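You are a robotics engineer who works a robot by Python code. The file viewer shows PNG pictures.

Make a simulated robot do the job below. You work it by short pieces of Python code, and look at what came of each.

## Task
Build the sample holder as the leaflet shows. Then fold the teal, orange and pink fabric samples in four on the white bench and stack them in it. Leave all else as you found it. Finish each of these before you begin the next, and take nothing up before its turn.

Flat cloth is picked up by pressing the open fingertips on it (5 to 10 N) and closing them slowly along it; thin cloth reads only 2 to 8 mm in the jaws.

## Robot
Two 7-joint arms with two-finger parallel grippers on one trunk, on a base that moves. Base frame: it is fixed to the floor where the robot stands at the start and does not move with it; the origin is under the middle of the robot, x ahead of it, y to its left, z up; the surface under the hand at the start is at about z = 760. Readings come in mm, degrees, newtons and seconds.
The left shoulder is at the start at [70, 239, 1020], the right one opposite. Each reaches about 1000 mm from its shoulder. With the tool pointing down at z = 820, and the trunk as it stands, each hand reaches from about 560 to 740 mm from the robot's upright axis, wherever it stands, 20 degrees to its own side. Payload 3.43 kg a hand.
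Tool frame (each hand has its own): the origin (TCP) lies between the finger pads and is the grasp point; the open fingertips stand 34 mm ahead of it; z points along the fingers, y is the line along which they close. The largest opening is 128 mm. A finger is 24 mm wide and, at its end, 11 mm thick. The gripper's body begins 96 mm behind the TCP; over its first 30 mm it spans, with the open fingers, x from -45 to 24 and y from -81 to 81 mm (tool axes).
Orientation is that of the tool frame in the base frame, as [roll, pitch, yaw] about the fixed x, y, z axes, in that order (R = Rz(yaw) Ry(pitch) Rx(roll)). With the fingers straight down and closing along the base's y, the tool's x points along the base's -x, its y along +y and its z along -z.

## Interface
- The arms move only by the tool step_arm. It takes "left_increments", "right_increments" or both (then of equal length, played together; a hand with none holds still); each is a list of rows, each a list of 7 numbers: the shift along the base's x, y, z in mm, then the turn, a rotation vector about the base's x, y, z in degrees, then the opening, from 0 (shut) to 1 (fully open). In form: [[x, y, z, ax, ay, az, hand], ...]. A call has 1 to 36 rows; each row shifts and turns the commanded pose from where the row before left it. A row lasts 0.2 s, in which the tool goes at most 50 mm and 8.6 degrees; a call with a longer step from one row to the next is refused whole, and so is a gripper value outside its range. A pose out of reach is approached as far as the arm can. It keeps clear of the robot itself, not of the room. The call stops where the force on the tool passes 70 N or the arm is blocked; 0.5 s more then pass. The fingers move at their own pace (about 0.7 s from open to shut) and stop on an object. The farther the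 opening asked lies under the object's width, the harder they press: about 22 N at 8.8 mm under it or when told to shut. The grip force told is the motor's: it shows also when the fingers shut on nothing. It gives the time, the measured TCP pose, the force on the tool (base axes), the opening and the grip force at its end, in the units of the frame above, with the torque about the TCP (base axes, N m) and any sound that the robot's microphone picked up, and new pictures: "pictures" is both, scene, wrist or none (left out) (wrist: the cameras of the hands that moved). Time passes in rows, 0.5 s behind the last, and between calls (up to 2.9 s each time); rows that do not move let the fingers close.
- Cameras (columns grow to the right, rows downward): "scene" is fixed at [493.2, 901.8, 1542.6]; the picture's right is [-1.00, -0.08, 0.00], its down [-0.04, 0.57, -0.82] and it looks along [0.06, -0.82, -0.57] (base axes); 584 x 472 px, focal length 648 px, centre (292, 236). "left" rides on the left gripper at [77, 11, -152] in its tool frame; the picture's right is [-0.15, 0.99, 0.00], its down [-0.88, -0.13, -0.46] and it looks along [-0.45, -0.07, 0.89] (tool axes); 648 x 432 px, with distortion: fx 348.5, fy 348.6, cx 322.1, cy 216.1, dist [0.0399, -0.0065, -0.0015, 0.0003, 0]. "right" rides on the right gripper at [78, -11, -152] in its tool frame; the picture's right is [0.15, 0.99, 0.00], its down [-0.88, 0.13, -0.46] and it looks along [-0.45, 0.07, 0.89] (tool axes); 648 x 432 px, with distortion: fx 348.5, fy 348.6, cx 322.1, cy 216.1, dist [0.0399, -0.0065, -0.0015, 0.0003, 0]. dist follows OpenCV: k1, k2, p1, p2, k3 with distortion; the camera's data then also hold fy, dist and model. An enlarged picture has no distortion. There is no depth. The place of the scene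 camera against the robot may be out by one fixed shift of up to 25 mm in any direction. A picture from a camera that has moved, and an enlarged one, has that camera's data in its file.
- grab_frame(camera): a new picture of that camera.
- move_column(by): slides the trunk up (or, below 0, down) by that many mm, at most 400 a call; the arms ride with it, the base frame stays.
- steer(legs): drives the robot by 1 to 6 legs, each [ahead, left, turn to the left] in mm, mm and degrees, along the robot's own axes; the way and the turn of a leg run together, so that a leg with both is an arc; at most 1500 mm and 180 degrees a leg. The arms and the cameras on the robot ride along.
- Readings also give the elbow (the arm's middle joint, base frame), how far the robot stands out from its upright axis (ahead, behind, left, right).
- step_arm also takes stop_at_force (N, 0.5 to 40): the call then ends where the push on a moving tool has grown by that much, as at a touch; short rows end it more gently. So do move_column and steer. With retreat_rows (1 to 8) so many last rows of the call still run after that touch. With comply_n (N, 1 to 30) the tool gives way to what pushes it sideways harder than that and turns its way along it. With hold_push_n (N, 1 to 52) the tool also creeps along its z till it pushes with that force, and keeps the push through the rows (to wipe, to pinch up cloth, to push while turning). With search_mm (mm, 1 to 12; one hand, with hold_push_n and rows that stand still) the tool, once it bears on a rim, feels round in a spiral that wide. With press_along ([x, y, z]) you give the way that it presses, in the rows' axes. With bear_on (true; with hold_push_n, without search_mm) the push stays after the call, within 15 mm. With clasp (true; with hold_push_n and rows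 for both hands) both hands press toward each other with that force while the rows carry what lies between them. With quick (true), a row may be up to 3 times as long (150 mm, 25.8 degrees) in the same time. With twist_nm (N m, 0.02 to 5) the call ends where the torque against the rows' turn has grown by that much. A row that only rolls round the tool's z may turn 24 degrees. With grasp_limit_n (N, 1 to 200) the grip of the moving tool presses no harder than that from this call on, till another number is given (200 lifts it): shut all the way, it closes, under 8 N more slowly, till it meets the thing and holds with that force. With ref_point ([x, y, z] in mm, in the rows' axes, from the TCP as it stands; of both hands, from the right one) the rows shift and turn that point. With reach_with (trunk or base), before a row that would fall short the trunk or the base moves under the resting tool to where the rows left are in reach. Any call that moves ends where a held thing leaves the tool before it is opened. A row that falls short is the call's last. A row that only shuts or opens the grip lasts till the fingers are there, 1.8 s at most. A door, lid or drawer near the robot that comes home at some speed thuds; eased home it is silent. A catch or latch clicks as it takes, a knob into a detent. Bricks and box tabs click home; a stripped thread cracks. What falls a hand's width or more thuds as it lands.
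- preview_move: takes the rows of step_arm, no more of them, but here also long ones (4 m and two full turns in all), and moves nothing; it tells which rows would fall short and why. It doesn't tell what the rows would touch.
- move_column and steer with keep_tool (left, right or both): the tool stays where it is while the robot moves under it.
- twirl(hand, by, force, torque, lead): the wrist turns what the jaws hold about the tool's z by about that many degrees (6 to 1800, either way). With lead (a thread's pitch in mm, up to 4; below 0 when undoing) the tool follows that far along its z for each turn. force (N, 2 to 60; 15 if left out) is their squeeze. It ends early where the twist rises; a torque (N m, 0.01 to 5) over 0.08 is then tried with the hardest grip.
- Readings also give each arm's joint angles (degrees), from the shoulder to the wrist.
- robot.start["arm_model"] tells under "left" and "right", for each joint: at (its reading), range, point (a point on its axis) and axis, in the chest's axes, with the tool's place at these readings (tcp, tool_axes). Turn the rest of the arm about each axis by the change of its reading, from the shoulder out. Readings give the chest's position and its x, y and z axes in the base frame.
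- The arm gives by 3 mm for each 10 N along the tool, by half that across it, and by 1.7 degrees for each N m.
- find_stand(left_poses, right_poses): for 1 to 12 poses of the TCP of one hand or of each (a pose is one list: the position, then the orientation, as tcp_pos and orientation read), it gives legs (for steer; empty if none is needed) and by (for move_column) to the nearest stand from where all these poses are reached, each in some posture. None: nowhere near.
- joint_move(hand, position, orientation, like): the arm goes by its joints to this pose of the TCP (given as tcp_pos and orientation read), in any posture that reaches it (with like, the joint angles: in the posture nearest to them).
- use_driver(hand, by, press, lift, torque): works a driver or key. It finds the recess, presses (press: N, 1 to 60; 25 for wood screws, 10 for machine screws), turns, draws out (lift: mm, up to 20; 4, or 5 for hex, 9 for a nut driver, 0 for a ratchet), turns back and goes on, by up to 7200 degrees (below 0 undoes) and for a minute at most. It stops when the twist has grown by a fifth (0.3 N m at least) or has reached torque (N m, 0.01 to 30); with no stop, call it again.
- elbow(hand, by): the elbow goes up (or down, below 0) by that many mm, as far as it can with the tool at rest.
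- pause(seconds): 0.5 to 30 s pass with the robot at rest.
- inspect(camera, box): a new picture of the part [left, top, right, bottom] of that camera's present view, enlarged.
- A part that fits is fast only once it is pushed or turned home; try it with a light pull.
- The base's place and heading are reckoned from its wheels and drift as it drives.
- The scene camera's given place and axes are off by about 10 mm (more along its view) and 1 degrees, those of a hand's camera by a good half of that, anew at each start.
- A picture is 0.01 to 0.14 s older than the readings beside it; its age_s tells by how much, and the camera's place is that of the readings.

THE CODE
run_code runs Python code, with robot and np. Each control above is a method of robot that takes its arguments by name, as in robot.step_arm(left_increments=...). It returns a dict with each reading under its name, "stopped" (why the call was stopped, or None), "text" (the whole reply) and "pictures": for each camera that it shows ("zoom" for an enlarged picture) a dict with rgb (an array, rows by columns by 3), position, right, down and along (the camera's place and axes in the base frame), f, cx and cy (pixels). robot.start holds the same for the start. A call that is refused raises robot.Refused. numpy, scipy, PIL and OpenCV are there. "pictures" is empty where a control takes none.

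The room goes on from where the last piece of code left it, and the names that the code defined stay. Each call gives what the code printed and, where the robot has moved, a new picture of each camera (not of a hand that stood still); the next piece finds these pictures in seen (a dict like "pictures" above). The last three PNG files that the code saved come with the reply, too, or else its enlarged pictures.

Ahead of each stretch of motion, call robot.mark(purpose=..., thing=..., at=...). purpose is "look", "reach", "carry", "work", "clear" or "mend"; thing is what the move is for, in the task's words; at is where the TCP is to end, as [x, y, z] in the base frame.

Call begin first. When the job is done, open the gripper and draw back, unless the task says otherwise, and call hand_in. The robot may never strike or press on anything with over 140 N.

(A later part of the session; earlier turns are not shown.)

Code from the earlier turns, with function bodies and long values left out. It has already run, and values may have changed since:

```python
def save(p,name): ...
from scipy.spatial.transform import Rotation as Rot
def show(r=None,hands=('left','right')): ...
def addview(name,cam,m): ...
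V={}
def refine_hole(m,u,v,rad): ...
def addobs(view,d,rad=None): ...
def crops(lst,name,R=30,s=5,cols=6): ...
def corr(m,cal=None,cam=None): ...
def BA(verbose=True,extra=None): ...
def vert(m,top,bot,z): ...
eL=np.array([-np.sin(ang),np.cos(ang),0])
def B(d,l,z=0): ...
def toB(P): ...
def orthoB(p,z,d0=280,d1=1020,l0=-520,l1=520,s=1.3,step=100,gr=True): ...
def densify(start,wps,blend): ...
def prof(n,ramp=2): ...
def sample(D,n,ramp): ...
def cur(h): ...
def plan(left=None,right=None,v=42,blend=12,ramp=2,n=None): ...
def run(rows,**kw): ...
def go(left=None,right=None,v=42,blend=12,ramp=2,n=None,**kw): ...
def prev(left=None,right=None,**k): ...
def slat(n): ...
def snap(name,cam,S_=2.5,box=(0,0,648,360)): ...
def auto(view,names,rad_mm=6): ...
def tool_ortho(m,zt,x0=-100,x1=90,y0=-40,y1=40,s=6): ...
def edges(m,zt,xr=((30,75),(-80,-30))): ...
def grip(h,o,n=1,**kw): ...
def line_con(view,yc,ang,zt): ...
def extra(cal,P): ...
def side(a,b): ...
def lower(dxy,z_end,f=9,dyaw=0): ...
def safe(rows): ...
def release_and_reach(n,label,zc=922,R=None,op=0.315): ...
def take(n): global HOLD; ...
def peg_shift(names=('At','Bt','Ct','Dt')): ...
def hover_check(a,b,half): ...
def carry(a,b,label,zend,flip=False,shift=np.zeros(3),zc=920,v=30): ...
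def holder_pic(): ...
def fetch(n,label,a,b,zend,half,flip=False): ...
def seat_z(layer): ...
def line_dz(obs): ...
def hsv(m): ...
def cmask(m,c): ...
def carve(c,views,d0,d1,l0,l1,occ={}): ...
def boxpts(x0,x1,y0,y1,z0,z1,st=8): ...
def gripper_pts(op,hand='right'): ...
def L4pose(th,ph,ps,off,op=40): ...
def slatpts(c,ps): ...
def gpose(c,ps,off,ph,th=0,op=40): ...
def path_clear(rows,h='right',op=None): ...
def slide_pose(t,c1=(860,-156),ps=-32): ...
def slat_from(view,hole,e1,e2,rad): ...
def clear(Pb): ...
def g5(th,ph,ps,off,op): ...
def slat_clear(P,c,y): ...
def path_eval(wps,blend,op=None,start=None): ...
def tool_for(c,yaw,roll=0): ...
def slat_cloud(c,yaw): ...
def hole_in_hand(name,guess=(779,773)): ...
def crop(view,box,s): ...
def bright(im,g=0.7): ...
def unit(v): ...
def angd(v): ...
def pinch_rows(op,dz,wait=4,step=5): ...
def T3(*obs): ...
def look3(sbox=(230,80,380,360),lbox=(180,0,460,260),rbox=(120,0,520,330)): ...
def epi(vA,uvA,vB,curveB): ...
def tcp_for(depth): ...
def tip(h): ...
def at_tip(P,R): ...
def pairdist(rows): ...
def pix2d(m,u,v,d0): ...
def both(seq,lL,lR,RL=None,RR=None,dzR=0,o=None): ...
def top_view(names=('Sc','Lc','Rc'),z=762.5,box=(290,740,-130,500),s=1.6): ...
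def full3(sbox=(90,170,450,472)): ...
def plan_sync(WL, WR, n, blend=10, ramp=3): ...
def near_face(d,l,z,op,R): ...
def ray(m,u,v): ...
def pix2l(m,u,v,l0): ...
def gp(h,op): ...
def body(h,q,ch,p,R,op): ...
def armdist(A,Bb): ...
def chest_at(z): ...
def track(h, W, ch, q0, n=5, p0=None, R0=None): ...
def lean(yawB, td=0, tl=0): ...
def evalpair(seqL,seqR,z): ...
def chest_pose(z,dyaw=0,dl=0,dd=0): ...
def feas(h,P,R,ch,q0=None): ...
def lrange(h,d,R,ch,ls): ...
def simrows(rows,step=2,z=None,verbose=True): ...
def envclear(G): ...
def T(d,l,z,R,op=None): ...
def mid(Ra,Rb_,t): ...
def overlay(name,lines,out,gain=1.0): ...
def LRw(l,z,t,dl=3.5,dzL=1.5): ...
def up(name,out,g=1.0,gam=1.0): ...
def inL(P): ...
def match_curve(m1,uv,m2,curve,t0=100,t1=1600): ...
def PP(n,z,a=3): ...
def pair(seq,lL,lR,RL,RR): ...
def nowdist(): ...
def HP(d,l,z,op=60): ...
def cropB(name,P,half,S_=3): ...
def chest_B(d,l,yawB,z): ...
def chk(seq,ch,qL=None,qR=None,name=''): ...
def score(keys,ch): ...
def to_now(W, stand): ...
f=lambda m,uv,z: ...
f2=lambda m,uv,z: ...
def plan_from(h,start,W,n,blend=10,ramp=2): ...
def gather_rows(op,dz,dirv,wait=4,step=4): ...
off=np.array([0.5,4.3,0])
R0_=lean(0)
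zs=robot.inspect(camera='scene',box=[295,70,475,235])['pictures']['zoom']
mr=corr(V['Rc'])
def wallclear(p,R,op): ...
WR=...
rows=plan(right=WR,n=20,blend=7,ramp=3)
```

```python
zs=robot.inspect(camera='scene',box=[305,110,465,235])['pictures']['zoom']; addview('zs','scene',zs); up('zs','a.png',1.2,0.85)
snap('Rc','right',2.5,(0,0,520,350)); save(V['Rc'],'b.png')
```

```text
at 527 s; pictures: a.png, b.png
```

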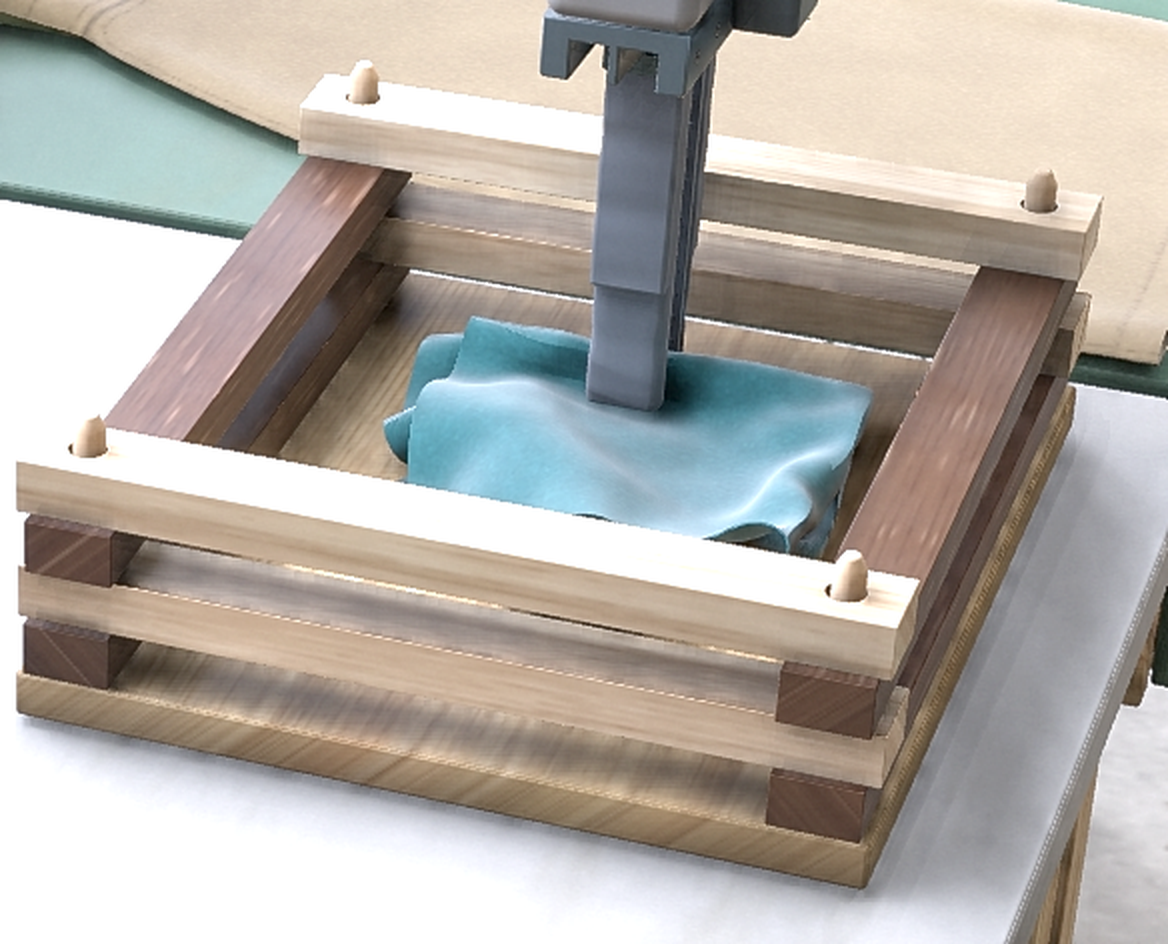

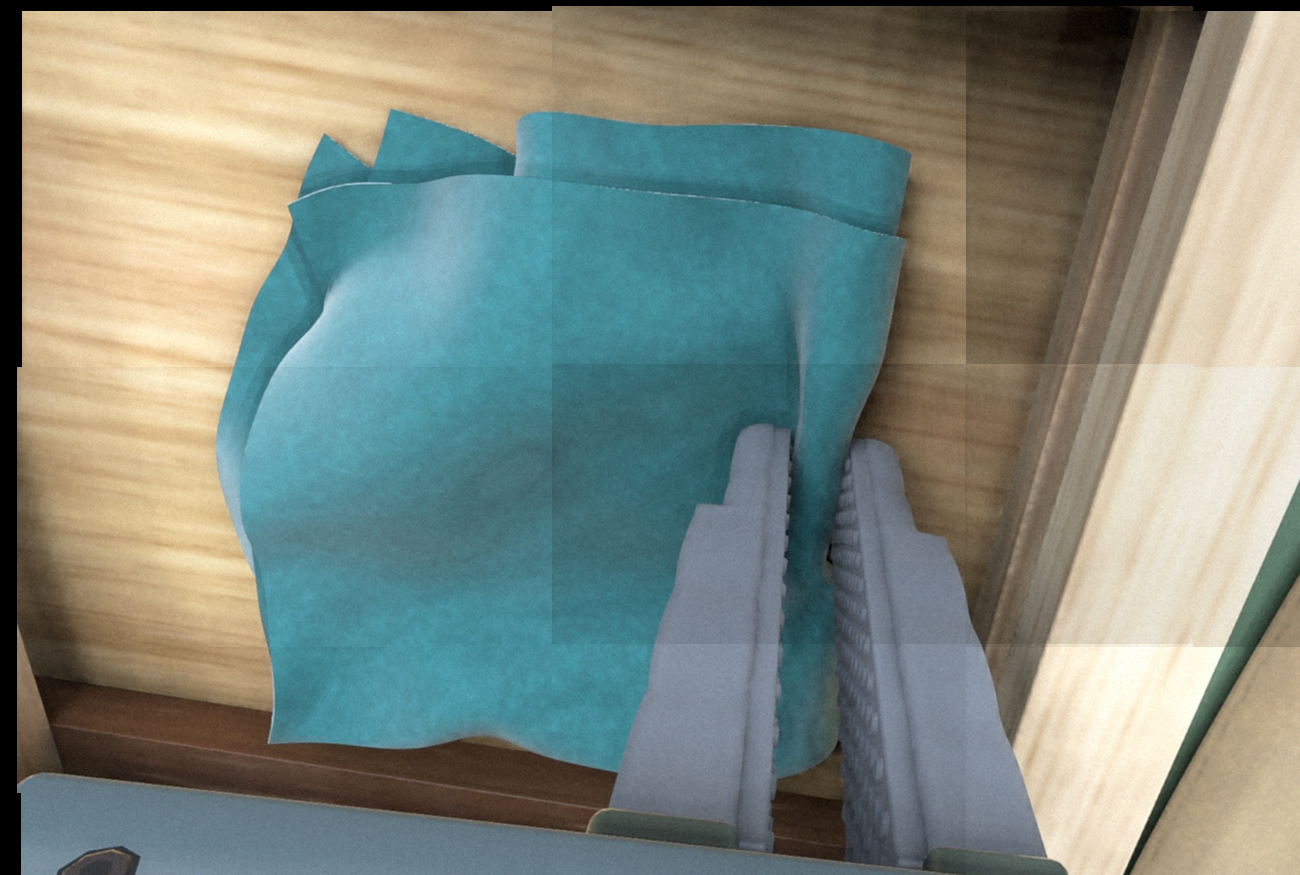

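```python
show(hands=('right',))
mr=corr(V['Rc']); ms=corr(V['zs'])
for nm,uv in (('top far-left',(289,205)),('2nd corner',(325,134)),('3rd corner',(391,109)),('roll',(517,120)),('inner A far',(911,155)),('outer A far',(905,240)),('left bulge',(217,440)),('top left edge',(243,470)),('near-left',(269,742)),('near mid',(480,737)),('AB',(800,772))):
    print(nm,[f(mr,uv,z) for z in (781,800,820)])
cS=np.array([[470,318],[462,350],[448,377],[420,388],[411,410],[408,482]])/2
for uv in ((880,232),(800,207),(650,193),(560,180),(480,174),(400,184),(340,186)): print('top far edge',match_curve(mr,np.array(uv),ms,cS,120,330))
z2=robot.inspect(camera='scene',box=[325,160,425,225])['pictures']['zoom']; addview('zs2','scene',z2); up('zs2','a.png',1.5,0.8)
z3=robot.inspect(camera='right',box=[60,20,300,180])['pictures']['zoom']; addview('zr','right',z3); up('zr','b.png',1.1,0.9)
z4=robot.inspect(camera='right',box=[50,170,290,330])['pictures']['zoom']; addview('zr2','right',z4); up('zr2','c.png',1.1,0.9)
```

```text
t 526.7 stopped None chest z 1418.3
  right [342.4, -476.9, 822.7] [-176.8, 0.0, -19.3] F [-5.7, 0.2, -2.4] T [-0.1, -0.99, -0.13] open 11.4 grip 20.4 q [44.1, 67.3, -92.8, 104.6, -122.0, 50.1, 60.4] el [127.0, -642.0, 1277.0]
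top far-left [array([ 520.1, -214.5,  781. ]), array([ 523.9, -226.1,  800. ]), array([ 527.8, -238.4,  820. ])]
2nd corner [array([ 535.3, -223.6,  781. ]), array([ 537.5, -234.3,  800. ]), array([ 539.9, -245.7,  820. ])]
3rd corner [array([ 542.1, -237.5,  781. ]), array([ 543.6, -246.9,  800. ]), array([ 545.3, -256.7,  820. ])]
roll [array([ 544., -263.,  781.]), array([ 545.4, -269.8,  800. ]), array([ 546.8, -276.9,  820. ])]
inner A far [array([ 549.9, -341.6,  781. ]), array([ 550.7, -340.5,  800. ]), array([ 551.5, -339.4,  820. ])]
outer A far [array([ 534. , -343.7,  781. ]), array([ 536.3, -342.4,  800. ]), array([ 538.8, -341. ,  820. ])]
left bulge [array([ 462.6, -190.4,  781. ]), array([ 472.1, -204.5,  800. ]), array([ 482.1, -219.3,  820. ])]
top left edge [array([ 455.7, -195.7,  781. ]), array([ 465.9, -209.3,  800. ]), array([ 476.6, -223.5,  820. ])]
near-left [array([ 369. , -191.1,  781. ]), array([ 387.9, -205.2,  800. ]), array([ 407.8, -219.9,  820. ])]
near mid [array([ 383.5, -252.9,  781. ]), array([ 400.9, -260.7,  800. ]), array([ 419.3, -268.9,  820. ])]
AB [array([ 389.4, -343.6,  781. ]), array([ 406.3, -342.4,  800. ]), array([ 424.1, -341. ,  820. ])]
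top far edge (array([ 537.3, -337.5,  802.2]), np.float64(3.7))
top far edge (array([ 538.4, -322. ,  795.1]), np.float64(0.2))
top far edge (array([ 537. , -294.6,  800.3]), np.float64(0.1))
top far edge (array([ 537.2, -279.6,  805.8]), np.float64(0.0))
top far edge (array([ 536.1, -265.7,  807.1]), np.float64(0.2))
top far edge (array([ 533. , -253.8,  812.3]), np.float64(0.2))
top far edge (array([ 531.5, -244.9,  815.4]), np.float64(1.2))
at 527 s; pictures: a.png, b.png, c.png
```

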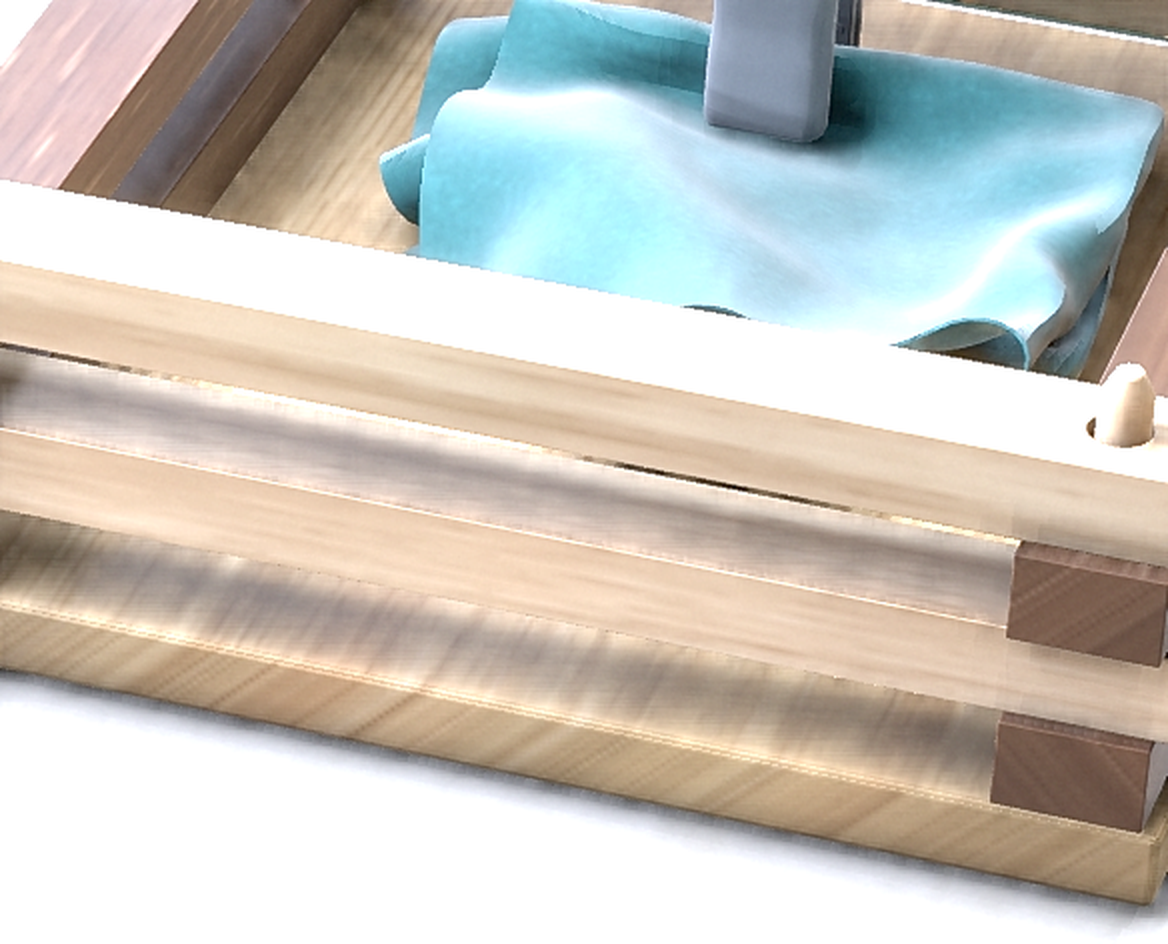

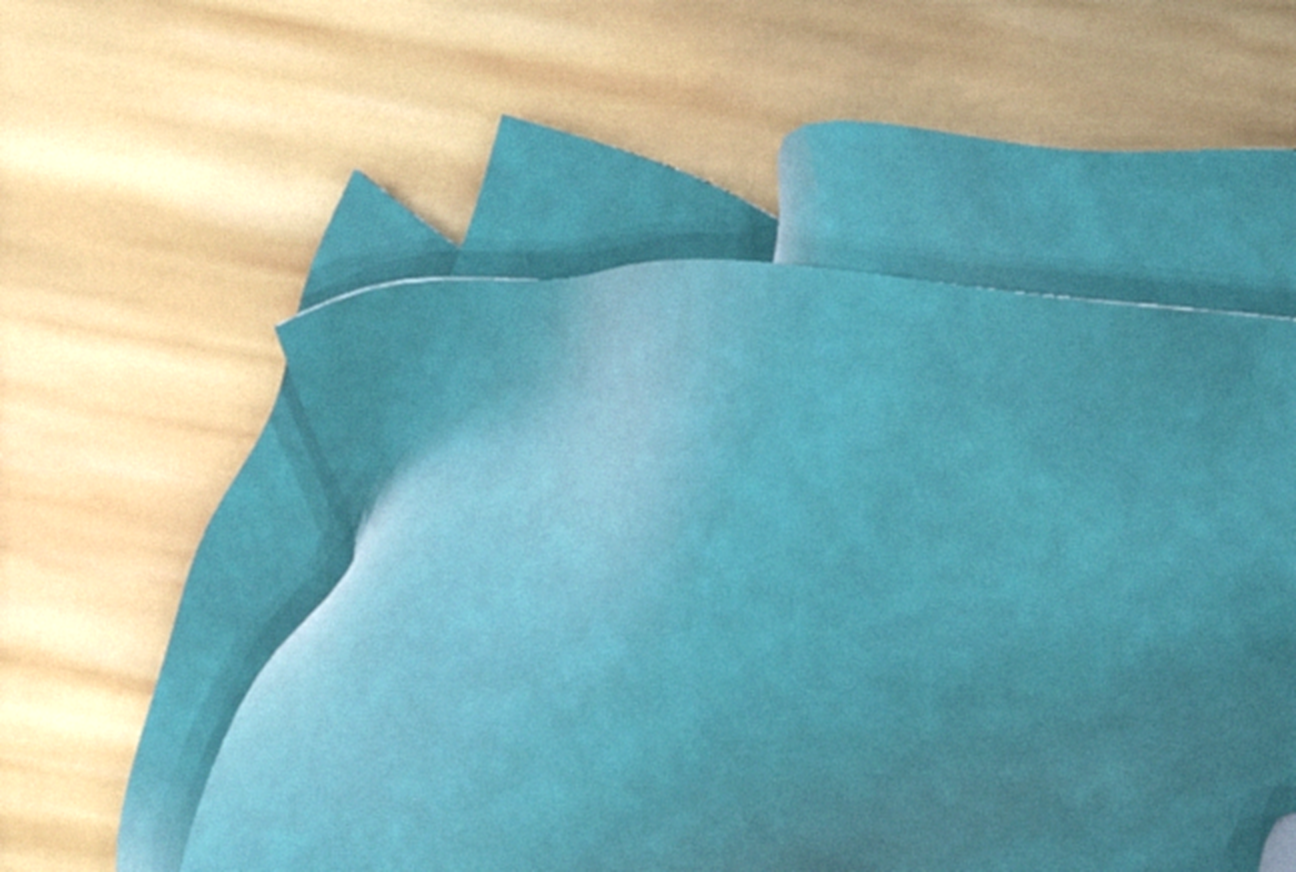

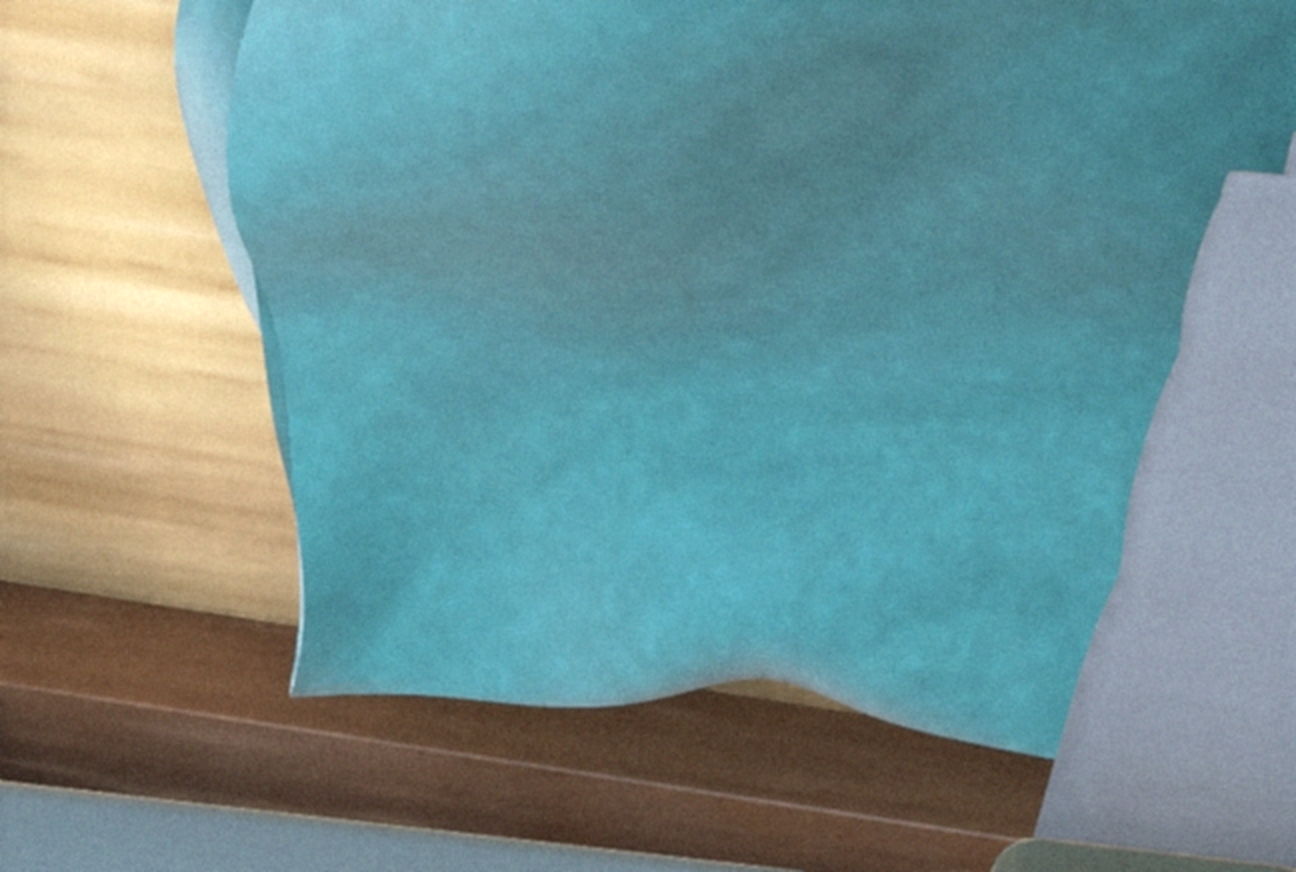

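```python
WR=[T(482,-322,825,lean(0,0,-2),0),T(482,-270,925,R0_,0),T(482,-205,1022,R0_,0),T(482,-140,1042,R0_,0),T(482,-75,1035,R0_,0),T(482,-58,995,R0_,0),T(482,-62,955,R0_,0)]
rows=plan(right=WR,n=24,blend=14,ramp=4); print(np.round(np.linalg.norm(rows['right'][:,:3],axis=1)))
simrows(rows,2)
if safe(rows):
    robot.mark(purpose='mend',thing='teal fabric sample',at=WR[-1][0].tolist())
    run(rows); show(hands=('right',)); print(toB(tip('right')))
```

```text
[ 5. 10. 15. 19. 24. 24. 24. 24. 24. 24. 24. 24. 23. 23. 24. 24. 24. 24. 21. 23. 19. 14. 10.  5.]
rows 24 armdist [np.float64(355.0), 0, array([355., 700., 560., 652.])] ik err {'left': 0, 'right': np.float64(0.0)} env {'left': 475, 'right': 0} q end {'left': [56, 69, -124, 136, 11, -59, 88], 'right': [62, 40, -88, 121, -117, 87, 93]}
t 531.9 stopped None chest z 1417.1
  right [434.0, -218.9, 989.1] [179.9, 0.2, -19.9] F [-6.3, -0.5, -3.2] T [-0.02, -1.1, -0.07] open 11.4 grip 21.0 q [61.2, 40.4, -87.0, 122.1, -116.9, 88.2, 94.2] el [312.0, -535.0, 1252.0]
[482.1 -61.5 955.1]
at 532 s; pictures: scene, right
```

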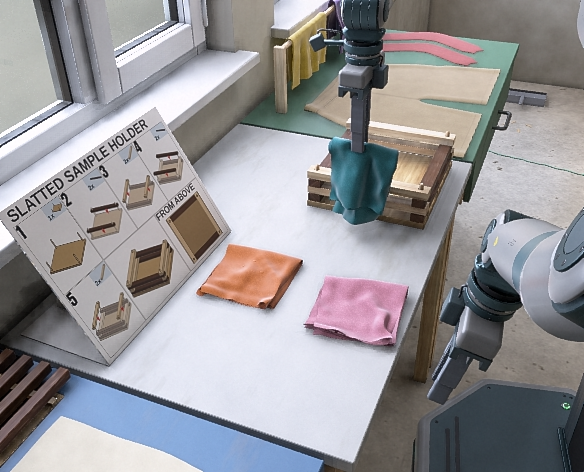

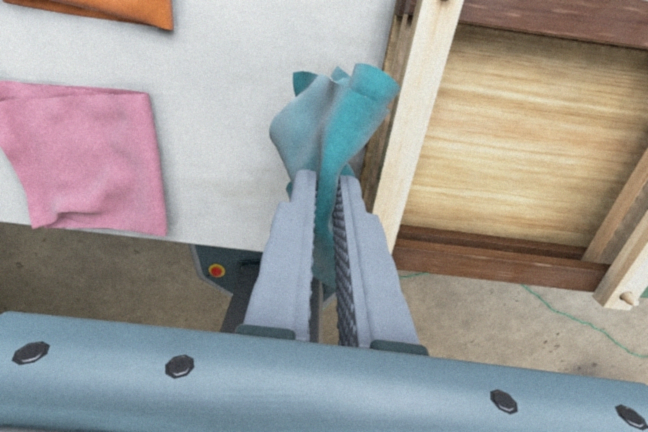

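```python
zs=robot.inspect(camera='scene',box=[290,100,460,250])['pictures']['zoom']; addview('zs','scene',zs); up('zs','a.png',1.2,0.85)
zr=robot.inspect(camera='right',box=[160,20,500,300])['pictures']['zoom']; addview('zr','right',zr); up('zr','b.png',1.0,1.0)
```

```text
at 532 s; pictures: a.png, b.png
```

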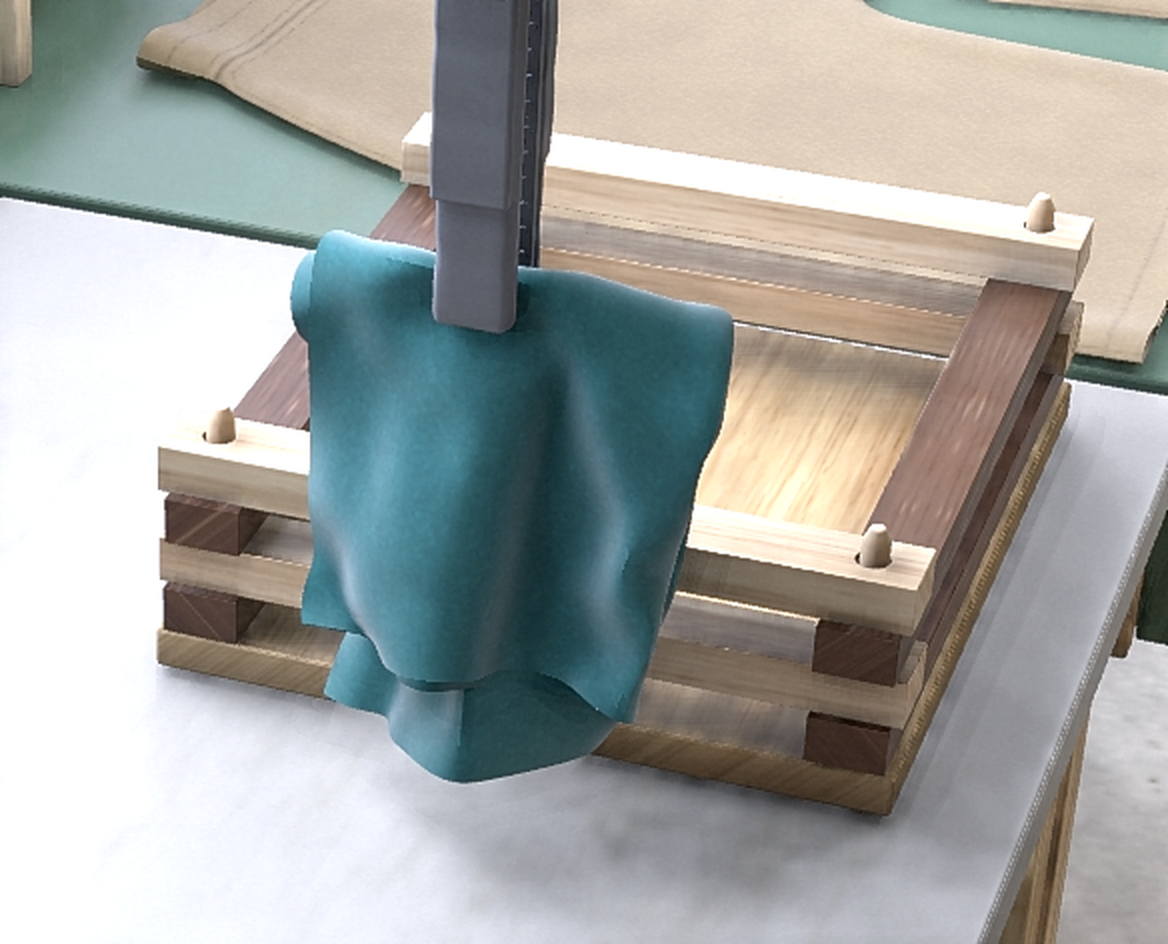

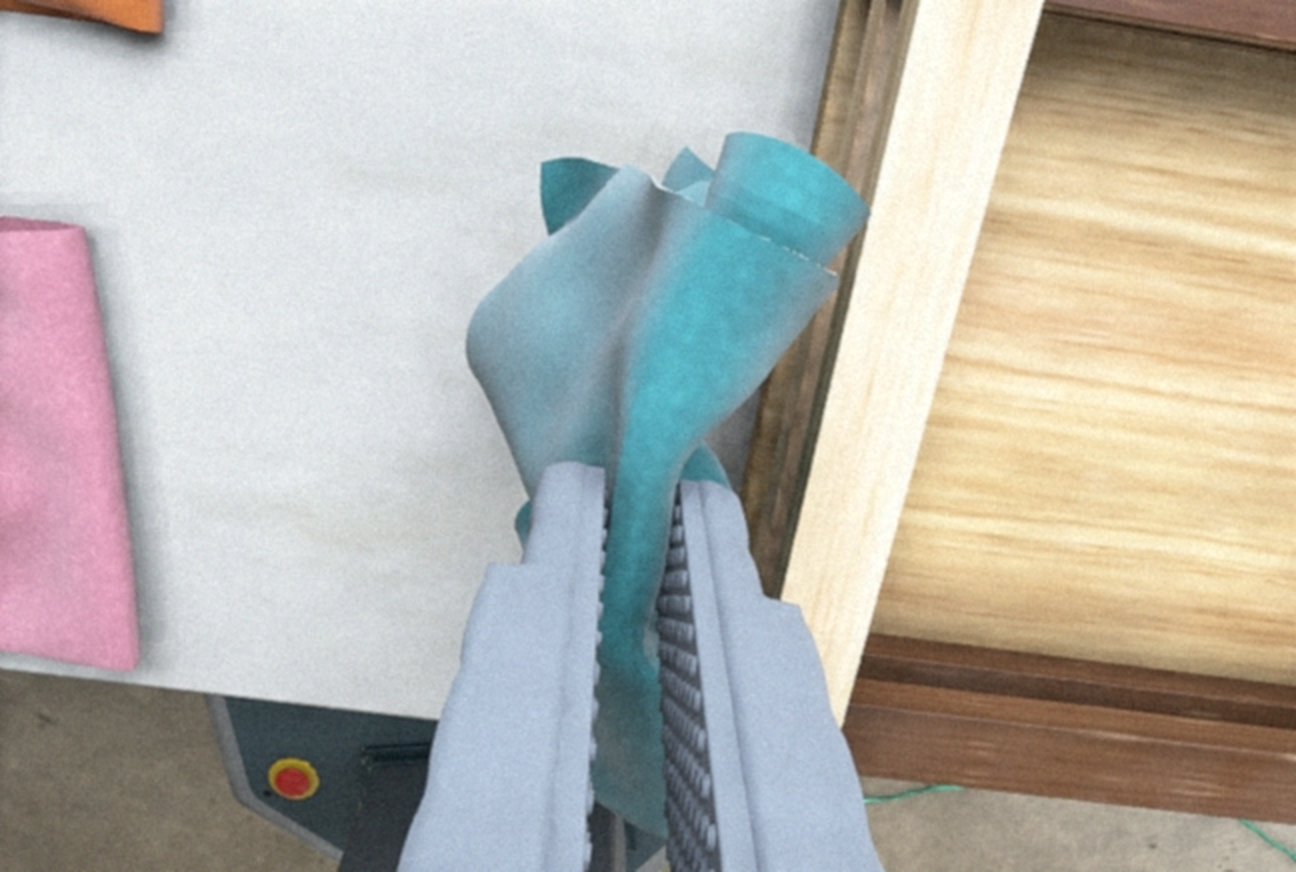

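```python
WR=[T(483,-85,915,lean(0,0,-6),0),T(484,-130,885,lean(0,0,-16),0),T(485,-185,868,lean(0,0,-22),0),T(486,-235,845,lean(0,0,-22),0)]
rows=plan(right=WR,n=14,blend=10,ramp=3); print(np.round(np.linalg.norm(rows['right'][:,:3],axis=1)))
def holderclear(rows):
    p,R,o=cur('right'); out=[]
    boxes=[((347,612),(-144,-112),(761,852)),((347,612),(-405,-373),(761,852)),((347,381),(-405,-112),(761,834)),((580,612),(-405,-112),(761,834))]+[((d-6,d+6),(l-6,l+6),(761,863)) for d in (367,596) for l in (-128,-388)]
    for a in rows['right']:
        p=p+a[:3]; R=Rot.from_rotvec(np.radians(a[3:6])).as_matrix()@R; G=toB(gp('right',max(a[6]*128,12))@R.T+p)
        out.append(min(np.linalg.norm(np.maximum(0,np.maximum(np.array(b)[:,0]-G,G-np.array(b)[:,1])),axis=1).min() for b in boxes))
    return np.round(out)
print(holderclear(rows)); simrows(rows,2)
if safe(rows):
    robot.mark(purpose='carry',thing='teal fabric sample',at=WR[-1][0].tolist())
    run(rows); show(hands=('right',)); print(toB(tip('right')))
    zs=robot.inspect(camera='scene',box=[295,110,465,240])['pictures']['zoom']; addview('zs','scene',zs); up('zs','a.png',1.2,0.85)
    snap('Rc','right',2.5,(0,0,520,350)); save(V['Rc'],'b.png')
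```

```text
[ 5. 10. 15. 20. 20. 20. 20. 20. 20. 20. 20. 15. 10.  5.]
[103.  93.  78.  61.  48.  37.  28.  28.  28.  34.  48.  60.  69.  73.]
rows 14 armdist [np.float64(355.0), 0, array([355., 453., 473., 421.])] ik err {'left': 0, 'right': np.float64(0.0)} env {'left': 475, 'right': 0} q end {'left': [56, 69, -124, 136, 11, -59, 88], 'right': [44, 69, -88, 109, -106, 40, 51]}
t 535.8 stopped None chest z 1417.1
  right [375.3, -396.2, 876.4] [-158.3, -0.1, -19.4] F [-5.5, -0.5, -2.9] T [0.2, -0.95, -0.4] open 11.4 grip 20.6 q [43.4, 69.0, -87.0, 109.9, -107.4, 40.6, 51.9] el [119.0, -647.0, 1285.0]
[ 486.1 -235.6  844.8]
at 536 s; pictures: scene, right, a.png, b.png
```

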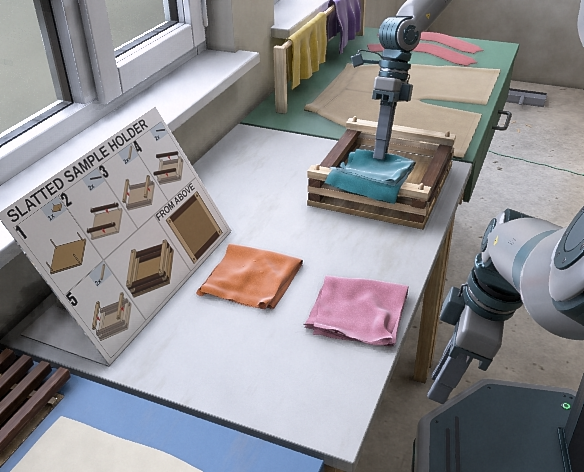

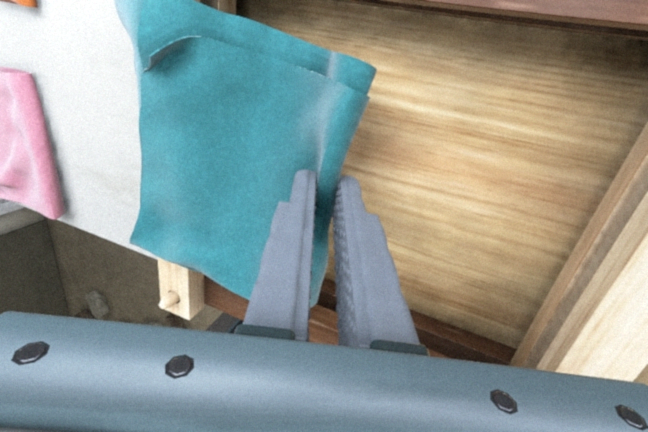

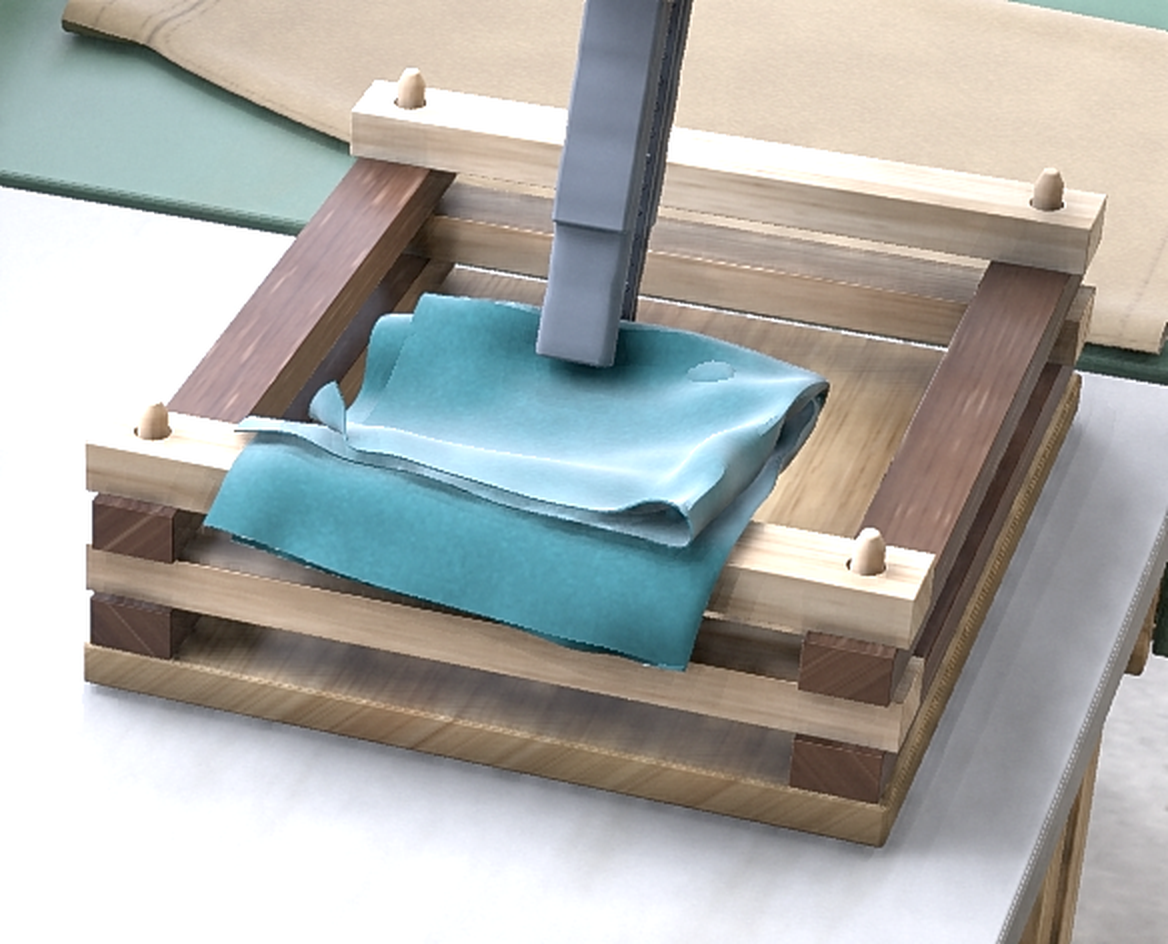

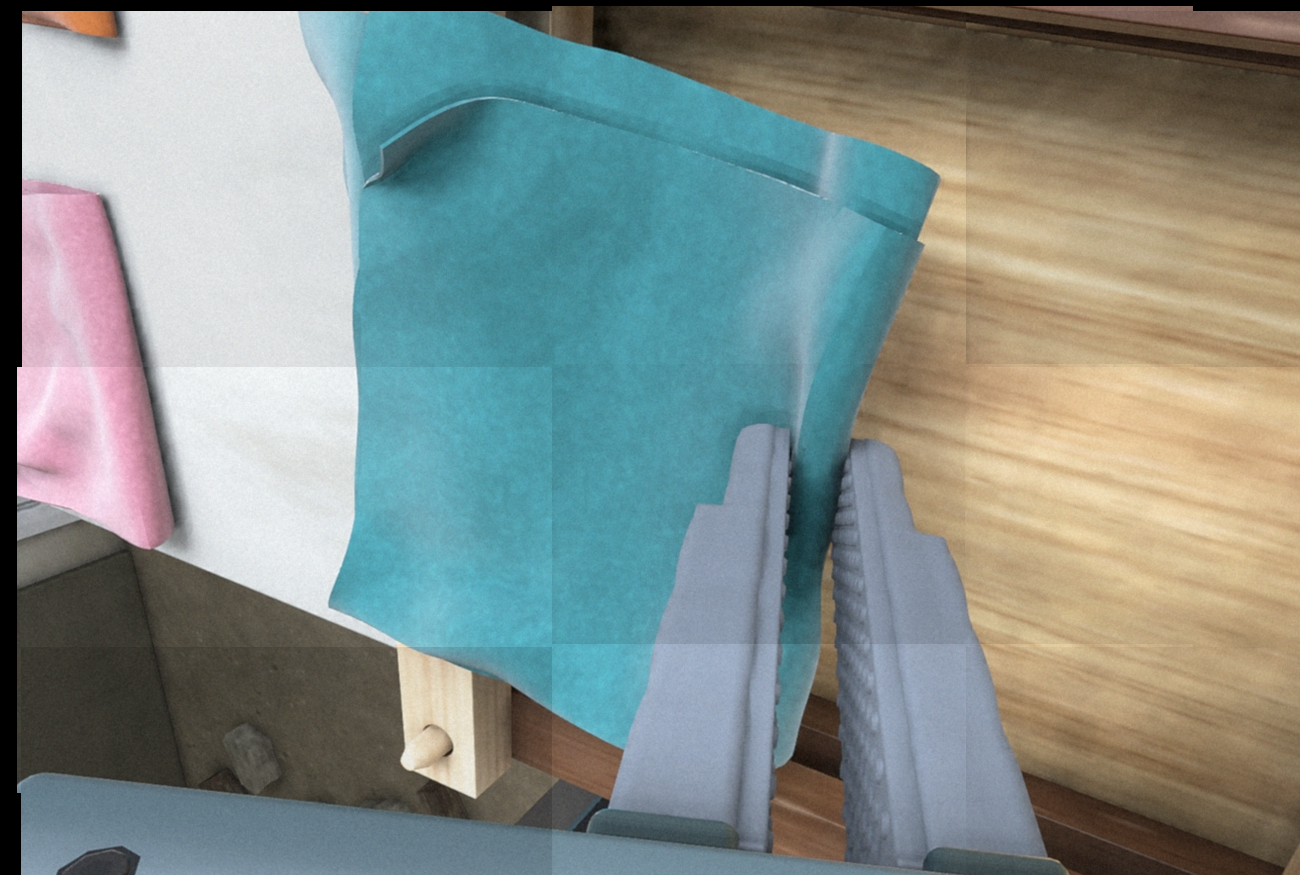

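```python
mr=corr(V['Rc']); ms=corr(V['zs'])
print('top near-left'); T3(('Rc',329,606),('zs',690,530))
print('top far-left curl'); T3(('Rc',365,187),('zs',333,382))
for nm,uv,z in (('2nd far-left',(236,431),858),('bottom far-left',(204,525),842),('bottom near-left',(686,668),842),('AB',(829,388),862),('A far inner',(375,320),850)): print(nm,np.round(f2(ms,uv,z)+off))
for uv in ((520,20),(620,52),(820,132),(940,178)): print('far edge',f(mr,uv,848))
WR=[T(483,-275,822,lean(0,0,-14),0),T(481,-310,800,lean(0,0,-2),0),T(481,-335,790,lean(0,0,10),0),T(481,-342,788,lean(0,0,16),0)]
rows=plan(right=WR,n=14,blend=8,ramp=3); print(np.round(np.linalg.norm(rows['right'][:,:3],axis=1)),holderclear(rows)); simrows(rows,2)
```

```text
top near-left
[244.   13.9 773.4] err [66.2 66.2]
top far-left curl
[463.5 -73.8 797. ] err [54. 54.]
2nd far-left [ 566. -122.  858.]
bottom far-left [565. -90. 842.]
bottom near-left [404. -64. 842.]
AB [ 400. -209.  862.]
A far inner [ 554. -222.  850.]
far edge [ 566.3 -158.6  848. ]
far edge [ 563.6 -182.5  848. ]
far edge [ 556.  -226.8  848. ]
far edge [ 552.1 -251.2  848. ]
[ 5.  9. 14. 16. 10. 10. 10.  7.  6.  6.  5.  2.  1.  1.] [78. 83. 76. 62. 54. 46. 39. 34. 29. 24. 19. 16. 14. 13.]
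rows 14 armdist [np.float64(355.0), 0, array([355., 655., 559., 607.])] ik err {'left': 0, 'right': np.float64(0.0)} env {'left': 475, 'right': 0} q end {'left': [56, 69, -124, 136, 11, -59, 88], 'right': [45, 59, -93, 106, -133, 74, 73]}
at 536 s; pictures: none, as the robot has not moved
```

```python
WR=[T(484,-275,822,lean(0,0,-13),0),T(483,-310,800,lean(0,0,-1),0),T(483,-335,790,lean(0,0,11),0),T(483,-342,788,lean(0,0,16),0)]
rows=plan_sync(WR,WR,14,blend=6,ramp=3) if False else plan(right=WR,n=14,blend=8,ramp=3)
if safe(rows):
    robot.mark(purpose='carry',thing='teal fabric sample',at=WR[-1][0].tolist())
    run(rows); show(hands=('right',)); print(toB(tip('right')))
```

```text
t 539.3 stopped None chest z 1417.1
  right [344.0, -474.7, 820.6] [164.1, 0.0, -19.3] F [-5.8, 1.3, -2.7] T [-0.48, -0.91, 0.19] open 11.2 grip 20.3 q [46.3, 58.9, -94.9, 106.0, -133.2, 73.3, 73.7] el [174.0, -615.0, 1243.0]
[ 482.8 -342.   787.9]
at 539 s; pictures: scene, right
```

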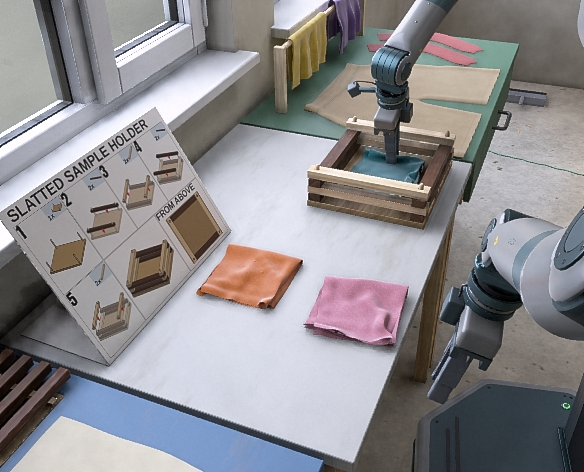

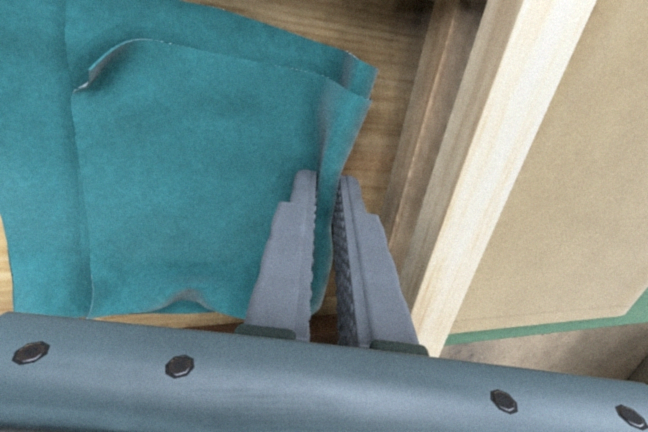

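```python
zs=robot.inspect(camera='scene',box=[305,110,465,235])['pictures']['zoom']; addview('zs','scene',zs); up('zs','a.png',1.2,0.85)
snap('Rc','right',2.5,(0,0,520,350)); save(V['Rc'],'b.png')
```

```text
at 539 s; pictures: a.png, b.png
```

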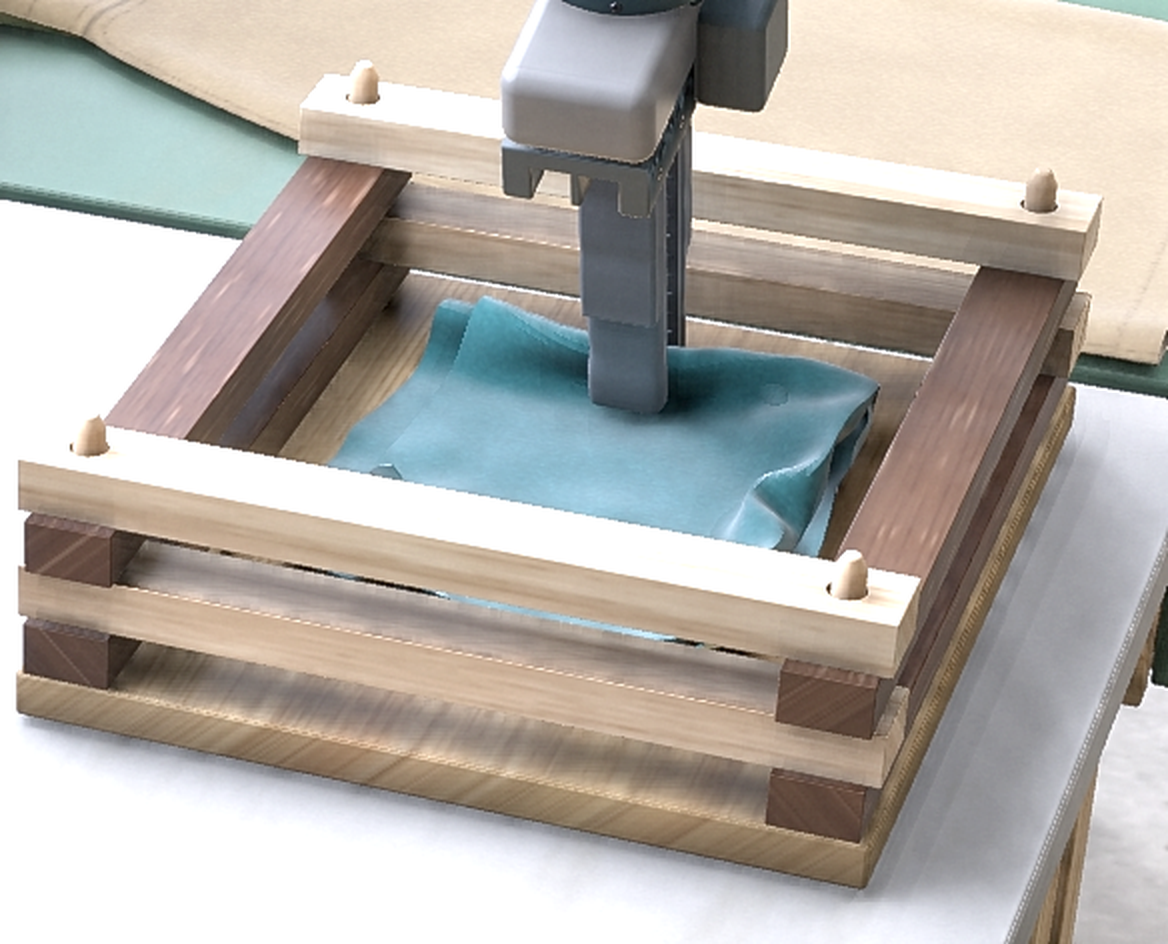

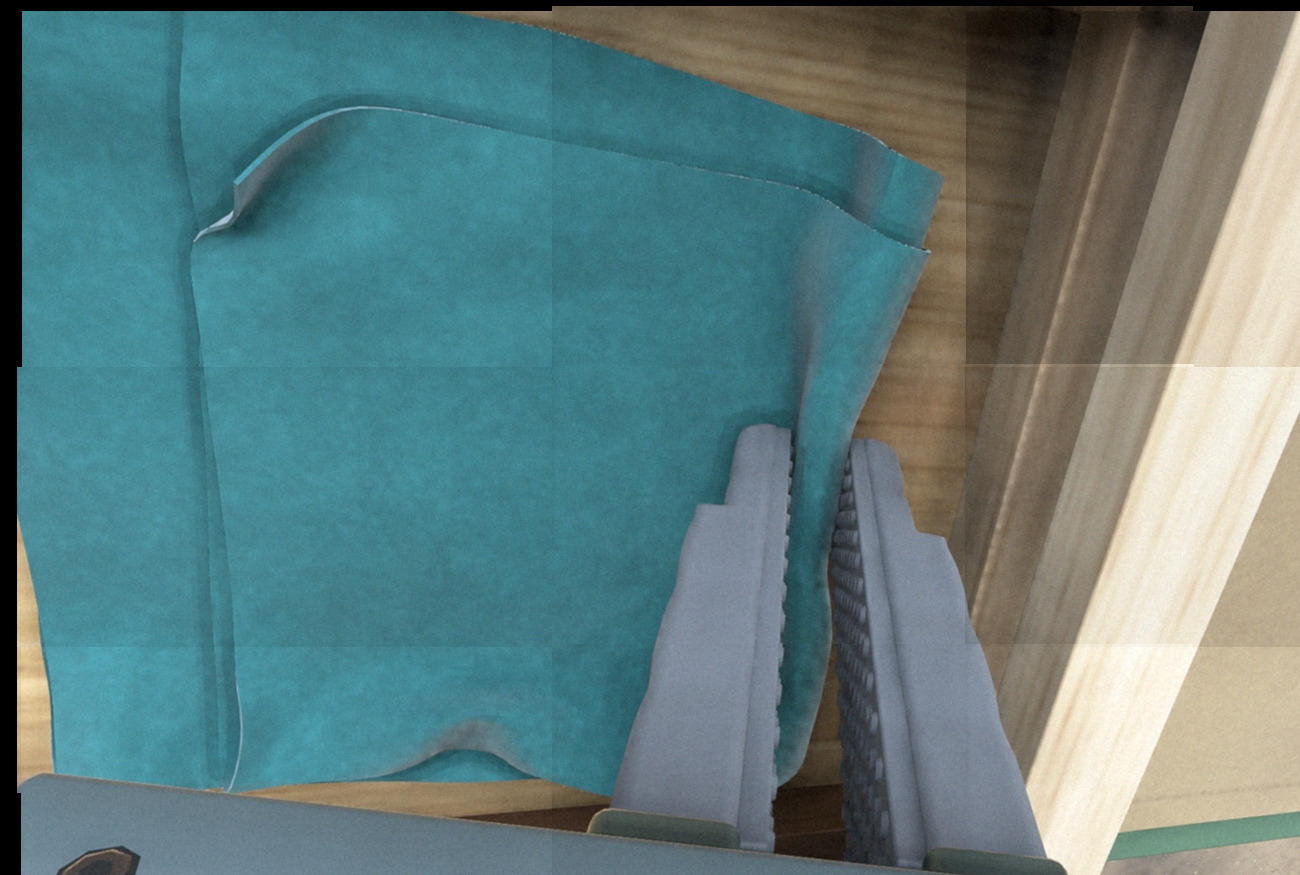

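```python
mr=corr(V['Rc'])
for uv in ((18,520),(42,640),(54,770)): print('lower leaf edge',f(mr,uv,781))
for uv in ((183,20),(188,200),(200,360),(228,600),(238,740)): print('upper leaf edge',f(mr,uv,785))
for uv in ((943,178),(929,252),(860,420),(830,620),(790,775)): print('crease',f(mr,uv,795))
print('far',f(mr,(470,15),784),f(mr,(370,105),786),f(mr,(800,187),786))
```

```text
lower leaf edge [ 465.6 -189.8  781. ]
lower leaf edge [ 438.6 -188.1  781. ]
lower leaf edge [ 404.7 -183.5  781. ]
upper leaf edge [ 553.8 -230.1  785. ]
upper leaf edge [ 527.5 -227.   785. ]
upper leaf edge [ 500.3 -224.9  785. ]
upper leaf edge [ 450.  -222.9  785. ]
upper leaf edge [ 413.6 -220.2  785. ]
crease [ 548.3 -354.8  795. ]
crease [ 534.7 -355.2  795. ]
crease [ 499.3 -347.5  795. ]
crease [ 448.8 -349.6  795. ]
crease [ 400.3 -347.   795. ]
far [ 561.3 -270.9  784. ] [ 545.8 -255.4  786. ] [ 542.4 -329.9  786. ]
at 539 s; pictures: none, as the robot has not moved
```

```python
WR=[T(483,-337,789,lean(0,0,15),24),T(483,-333,803,lean(0,0,13),28),T(481,-318,824,lean(0,0,9),34),T(478,-262,824,lean(0,0,3),46),T(476,-224,808,R0_,49),T(476,-221.5,795,R0_,49)]
rows=plan(right=WR,n=14,blend=5,ramp=2); rr=np.vstack([[*(eL*2),0,0,0,17/128],rows['right']]); rr[1,:3]-=eL*2; rr[1:4,6]=np.maximum(rr[1:4,6],[22/128,25/128,26/128]); rows={'right':rr}
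print(np.round(rr[:,6]*128),holderclear(rows)); simrows(rows,2)
if safe(rows):
    robot.mark(purpose='mend',thing='teal fabric sample',at=WR[-1][0].tolist())
    run(rows); show(hands=('right',)); print(toB(tip('right')))
    zs=robot.inspect(camera='scene',box=[305,110,465,235])['pictures']['zoom']; addview('zs','scene',zs); up('zs','a.png',1.2,0.85)
    snap('Rc','right',2.5,(160,0,648,350)); save(V['Rc'],'b.png')
```

```text
[17. 22. 26. 29. 32. 35. 38. 41. 44. 46. 47. 48. 49. 49. 49.] [15. 12. 16. 17. 25. 35. 44. 57. 69. 74. 62. 51. 41. 38. 38.]
rows 15 armdist [np.float64(355.0), 0, array([355., 634., 559., 599.])] ik err {'left': 0, 'right': np.float64(0.0)} env {'left': 475, 'right': 0} q end {'left': [56, 69, -124, 136, 11, -59, 88], 'right': [45, 55, -91, 109, -129, 65, 76]}
t 542.9 stopped None chest z 1417.6
  right [374.7, -367.9, 828.9] [-179.9, 0.0, -19.7] F [-5.8, 0.2, -2.3] T [-0.13, -1.03, -0.06] open 49.0 grip 0.1 q [44.9, 55.5, -90.7, 109.9, -129.7, 65.0, 76.2] el [187.0, -601.0, 1227.0]
[ 476.  -221.7  794.9]
at 543 s; pictures: scene, right, a.png, b.png
```

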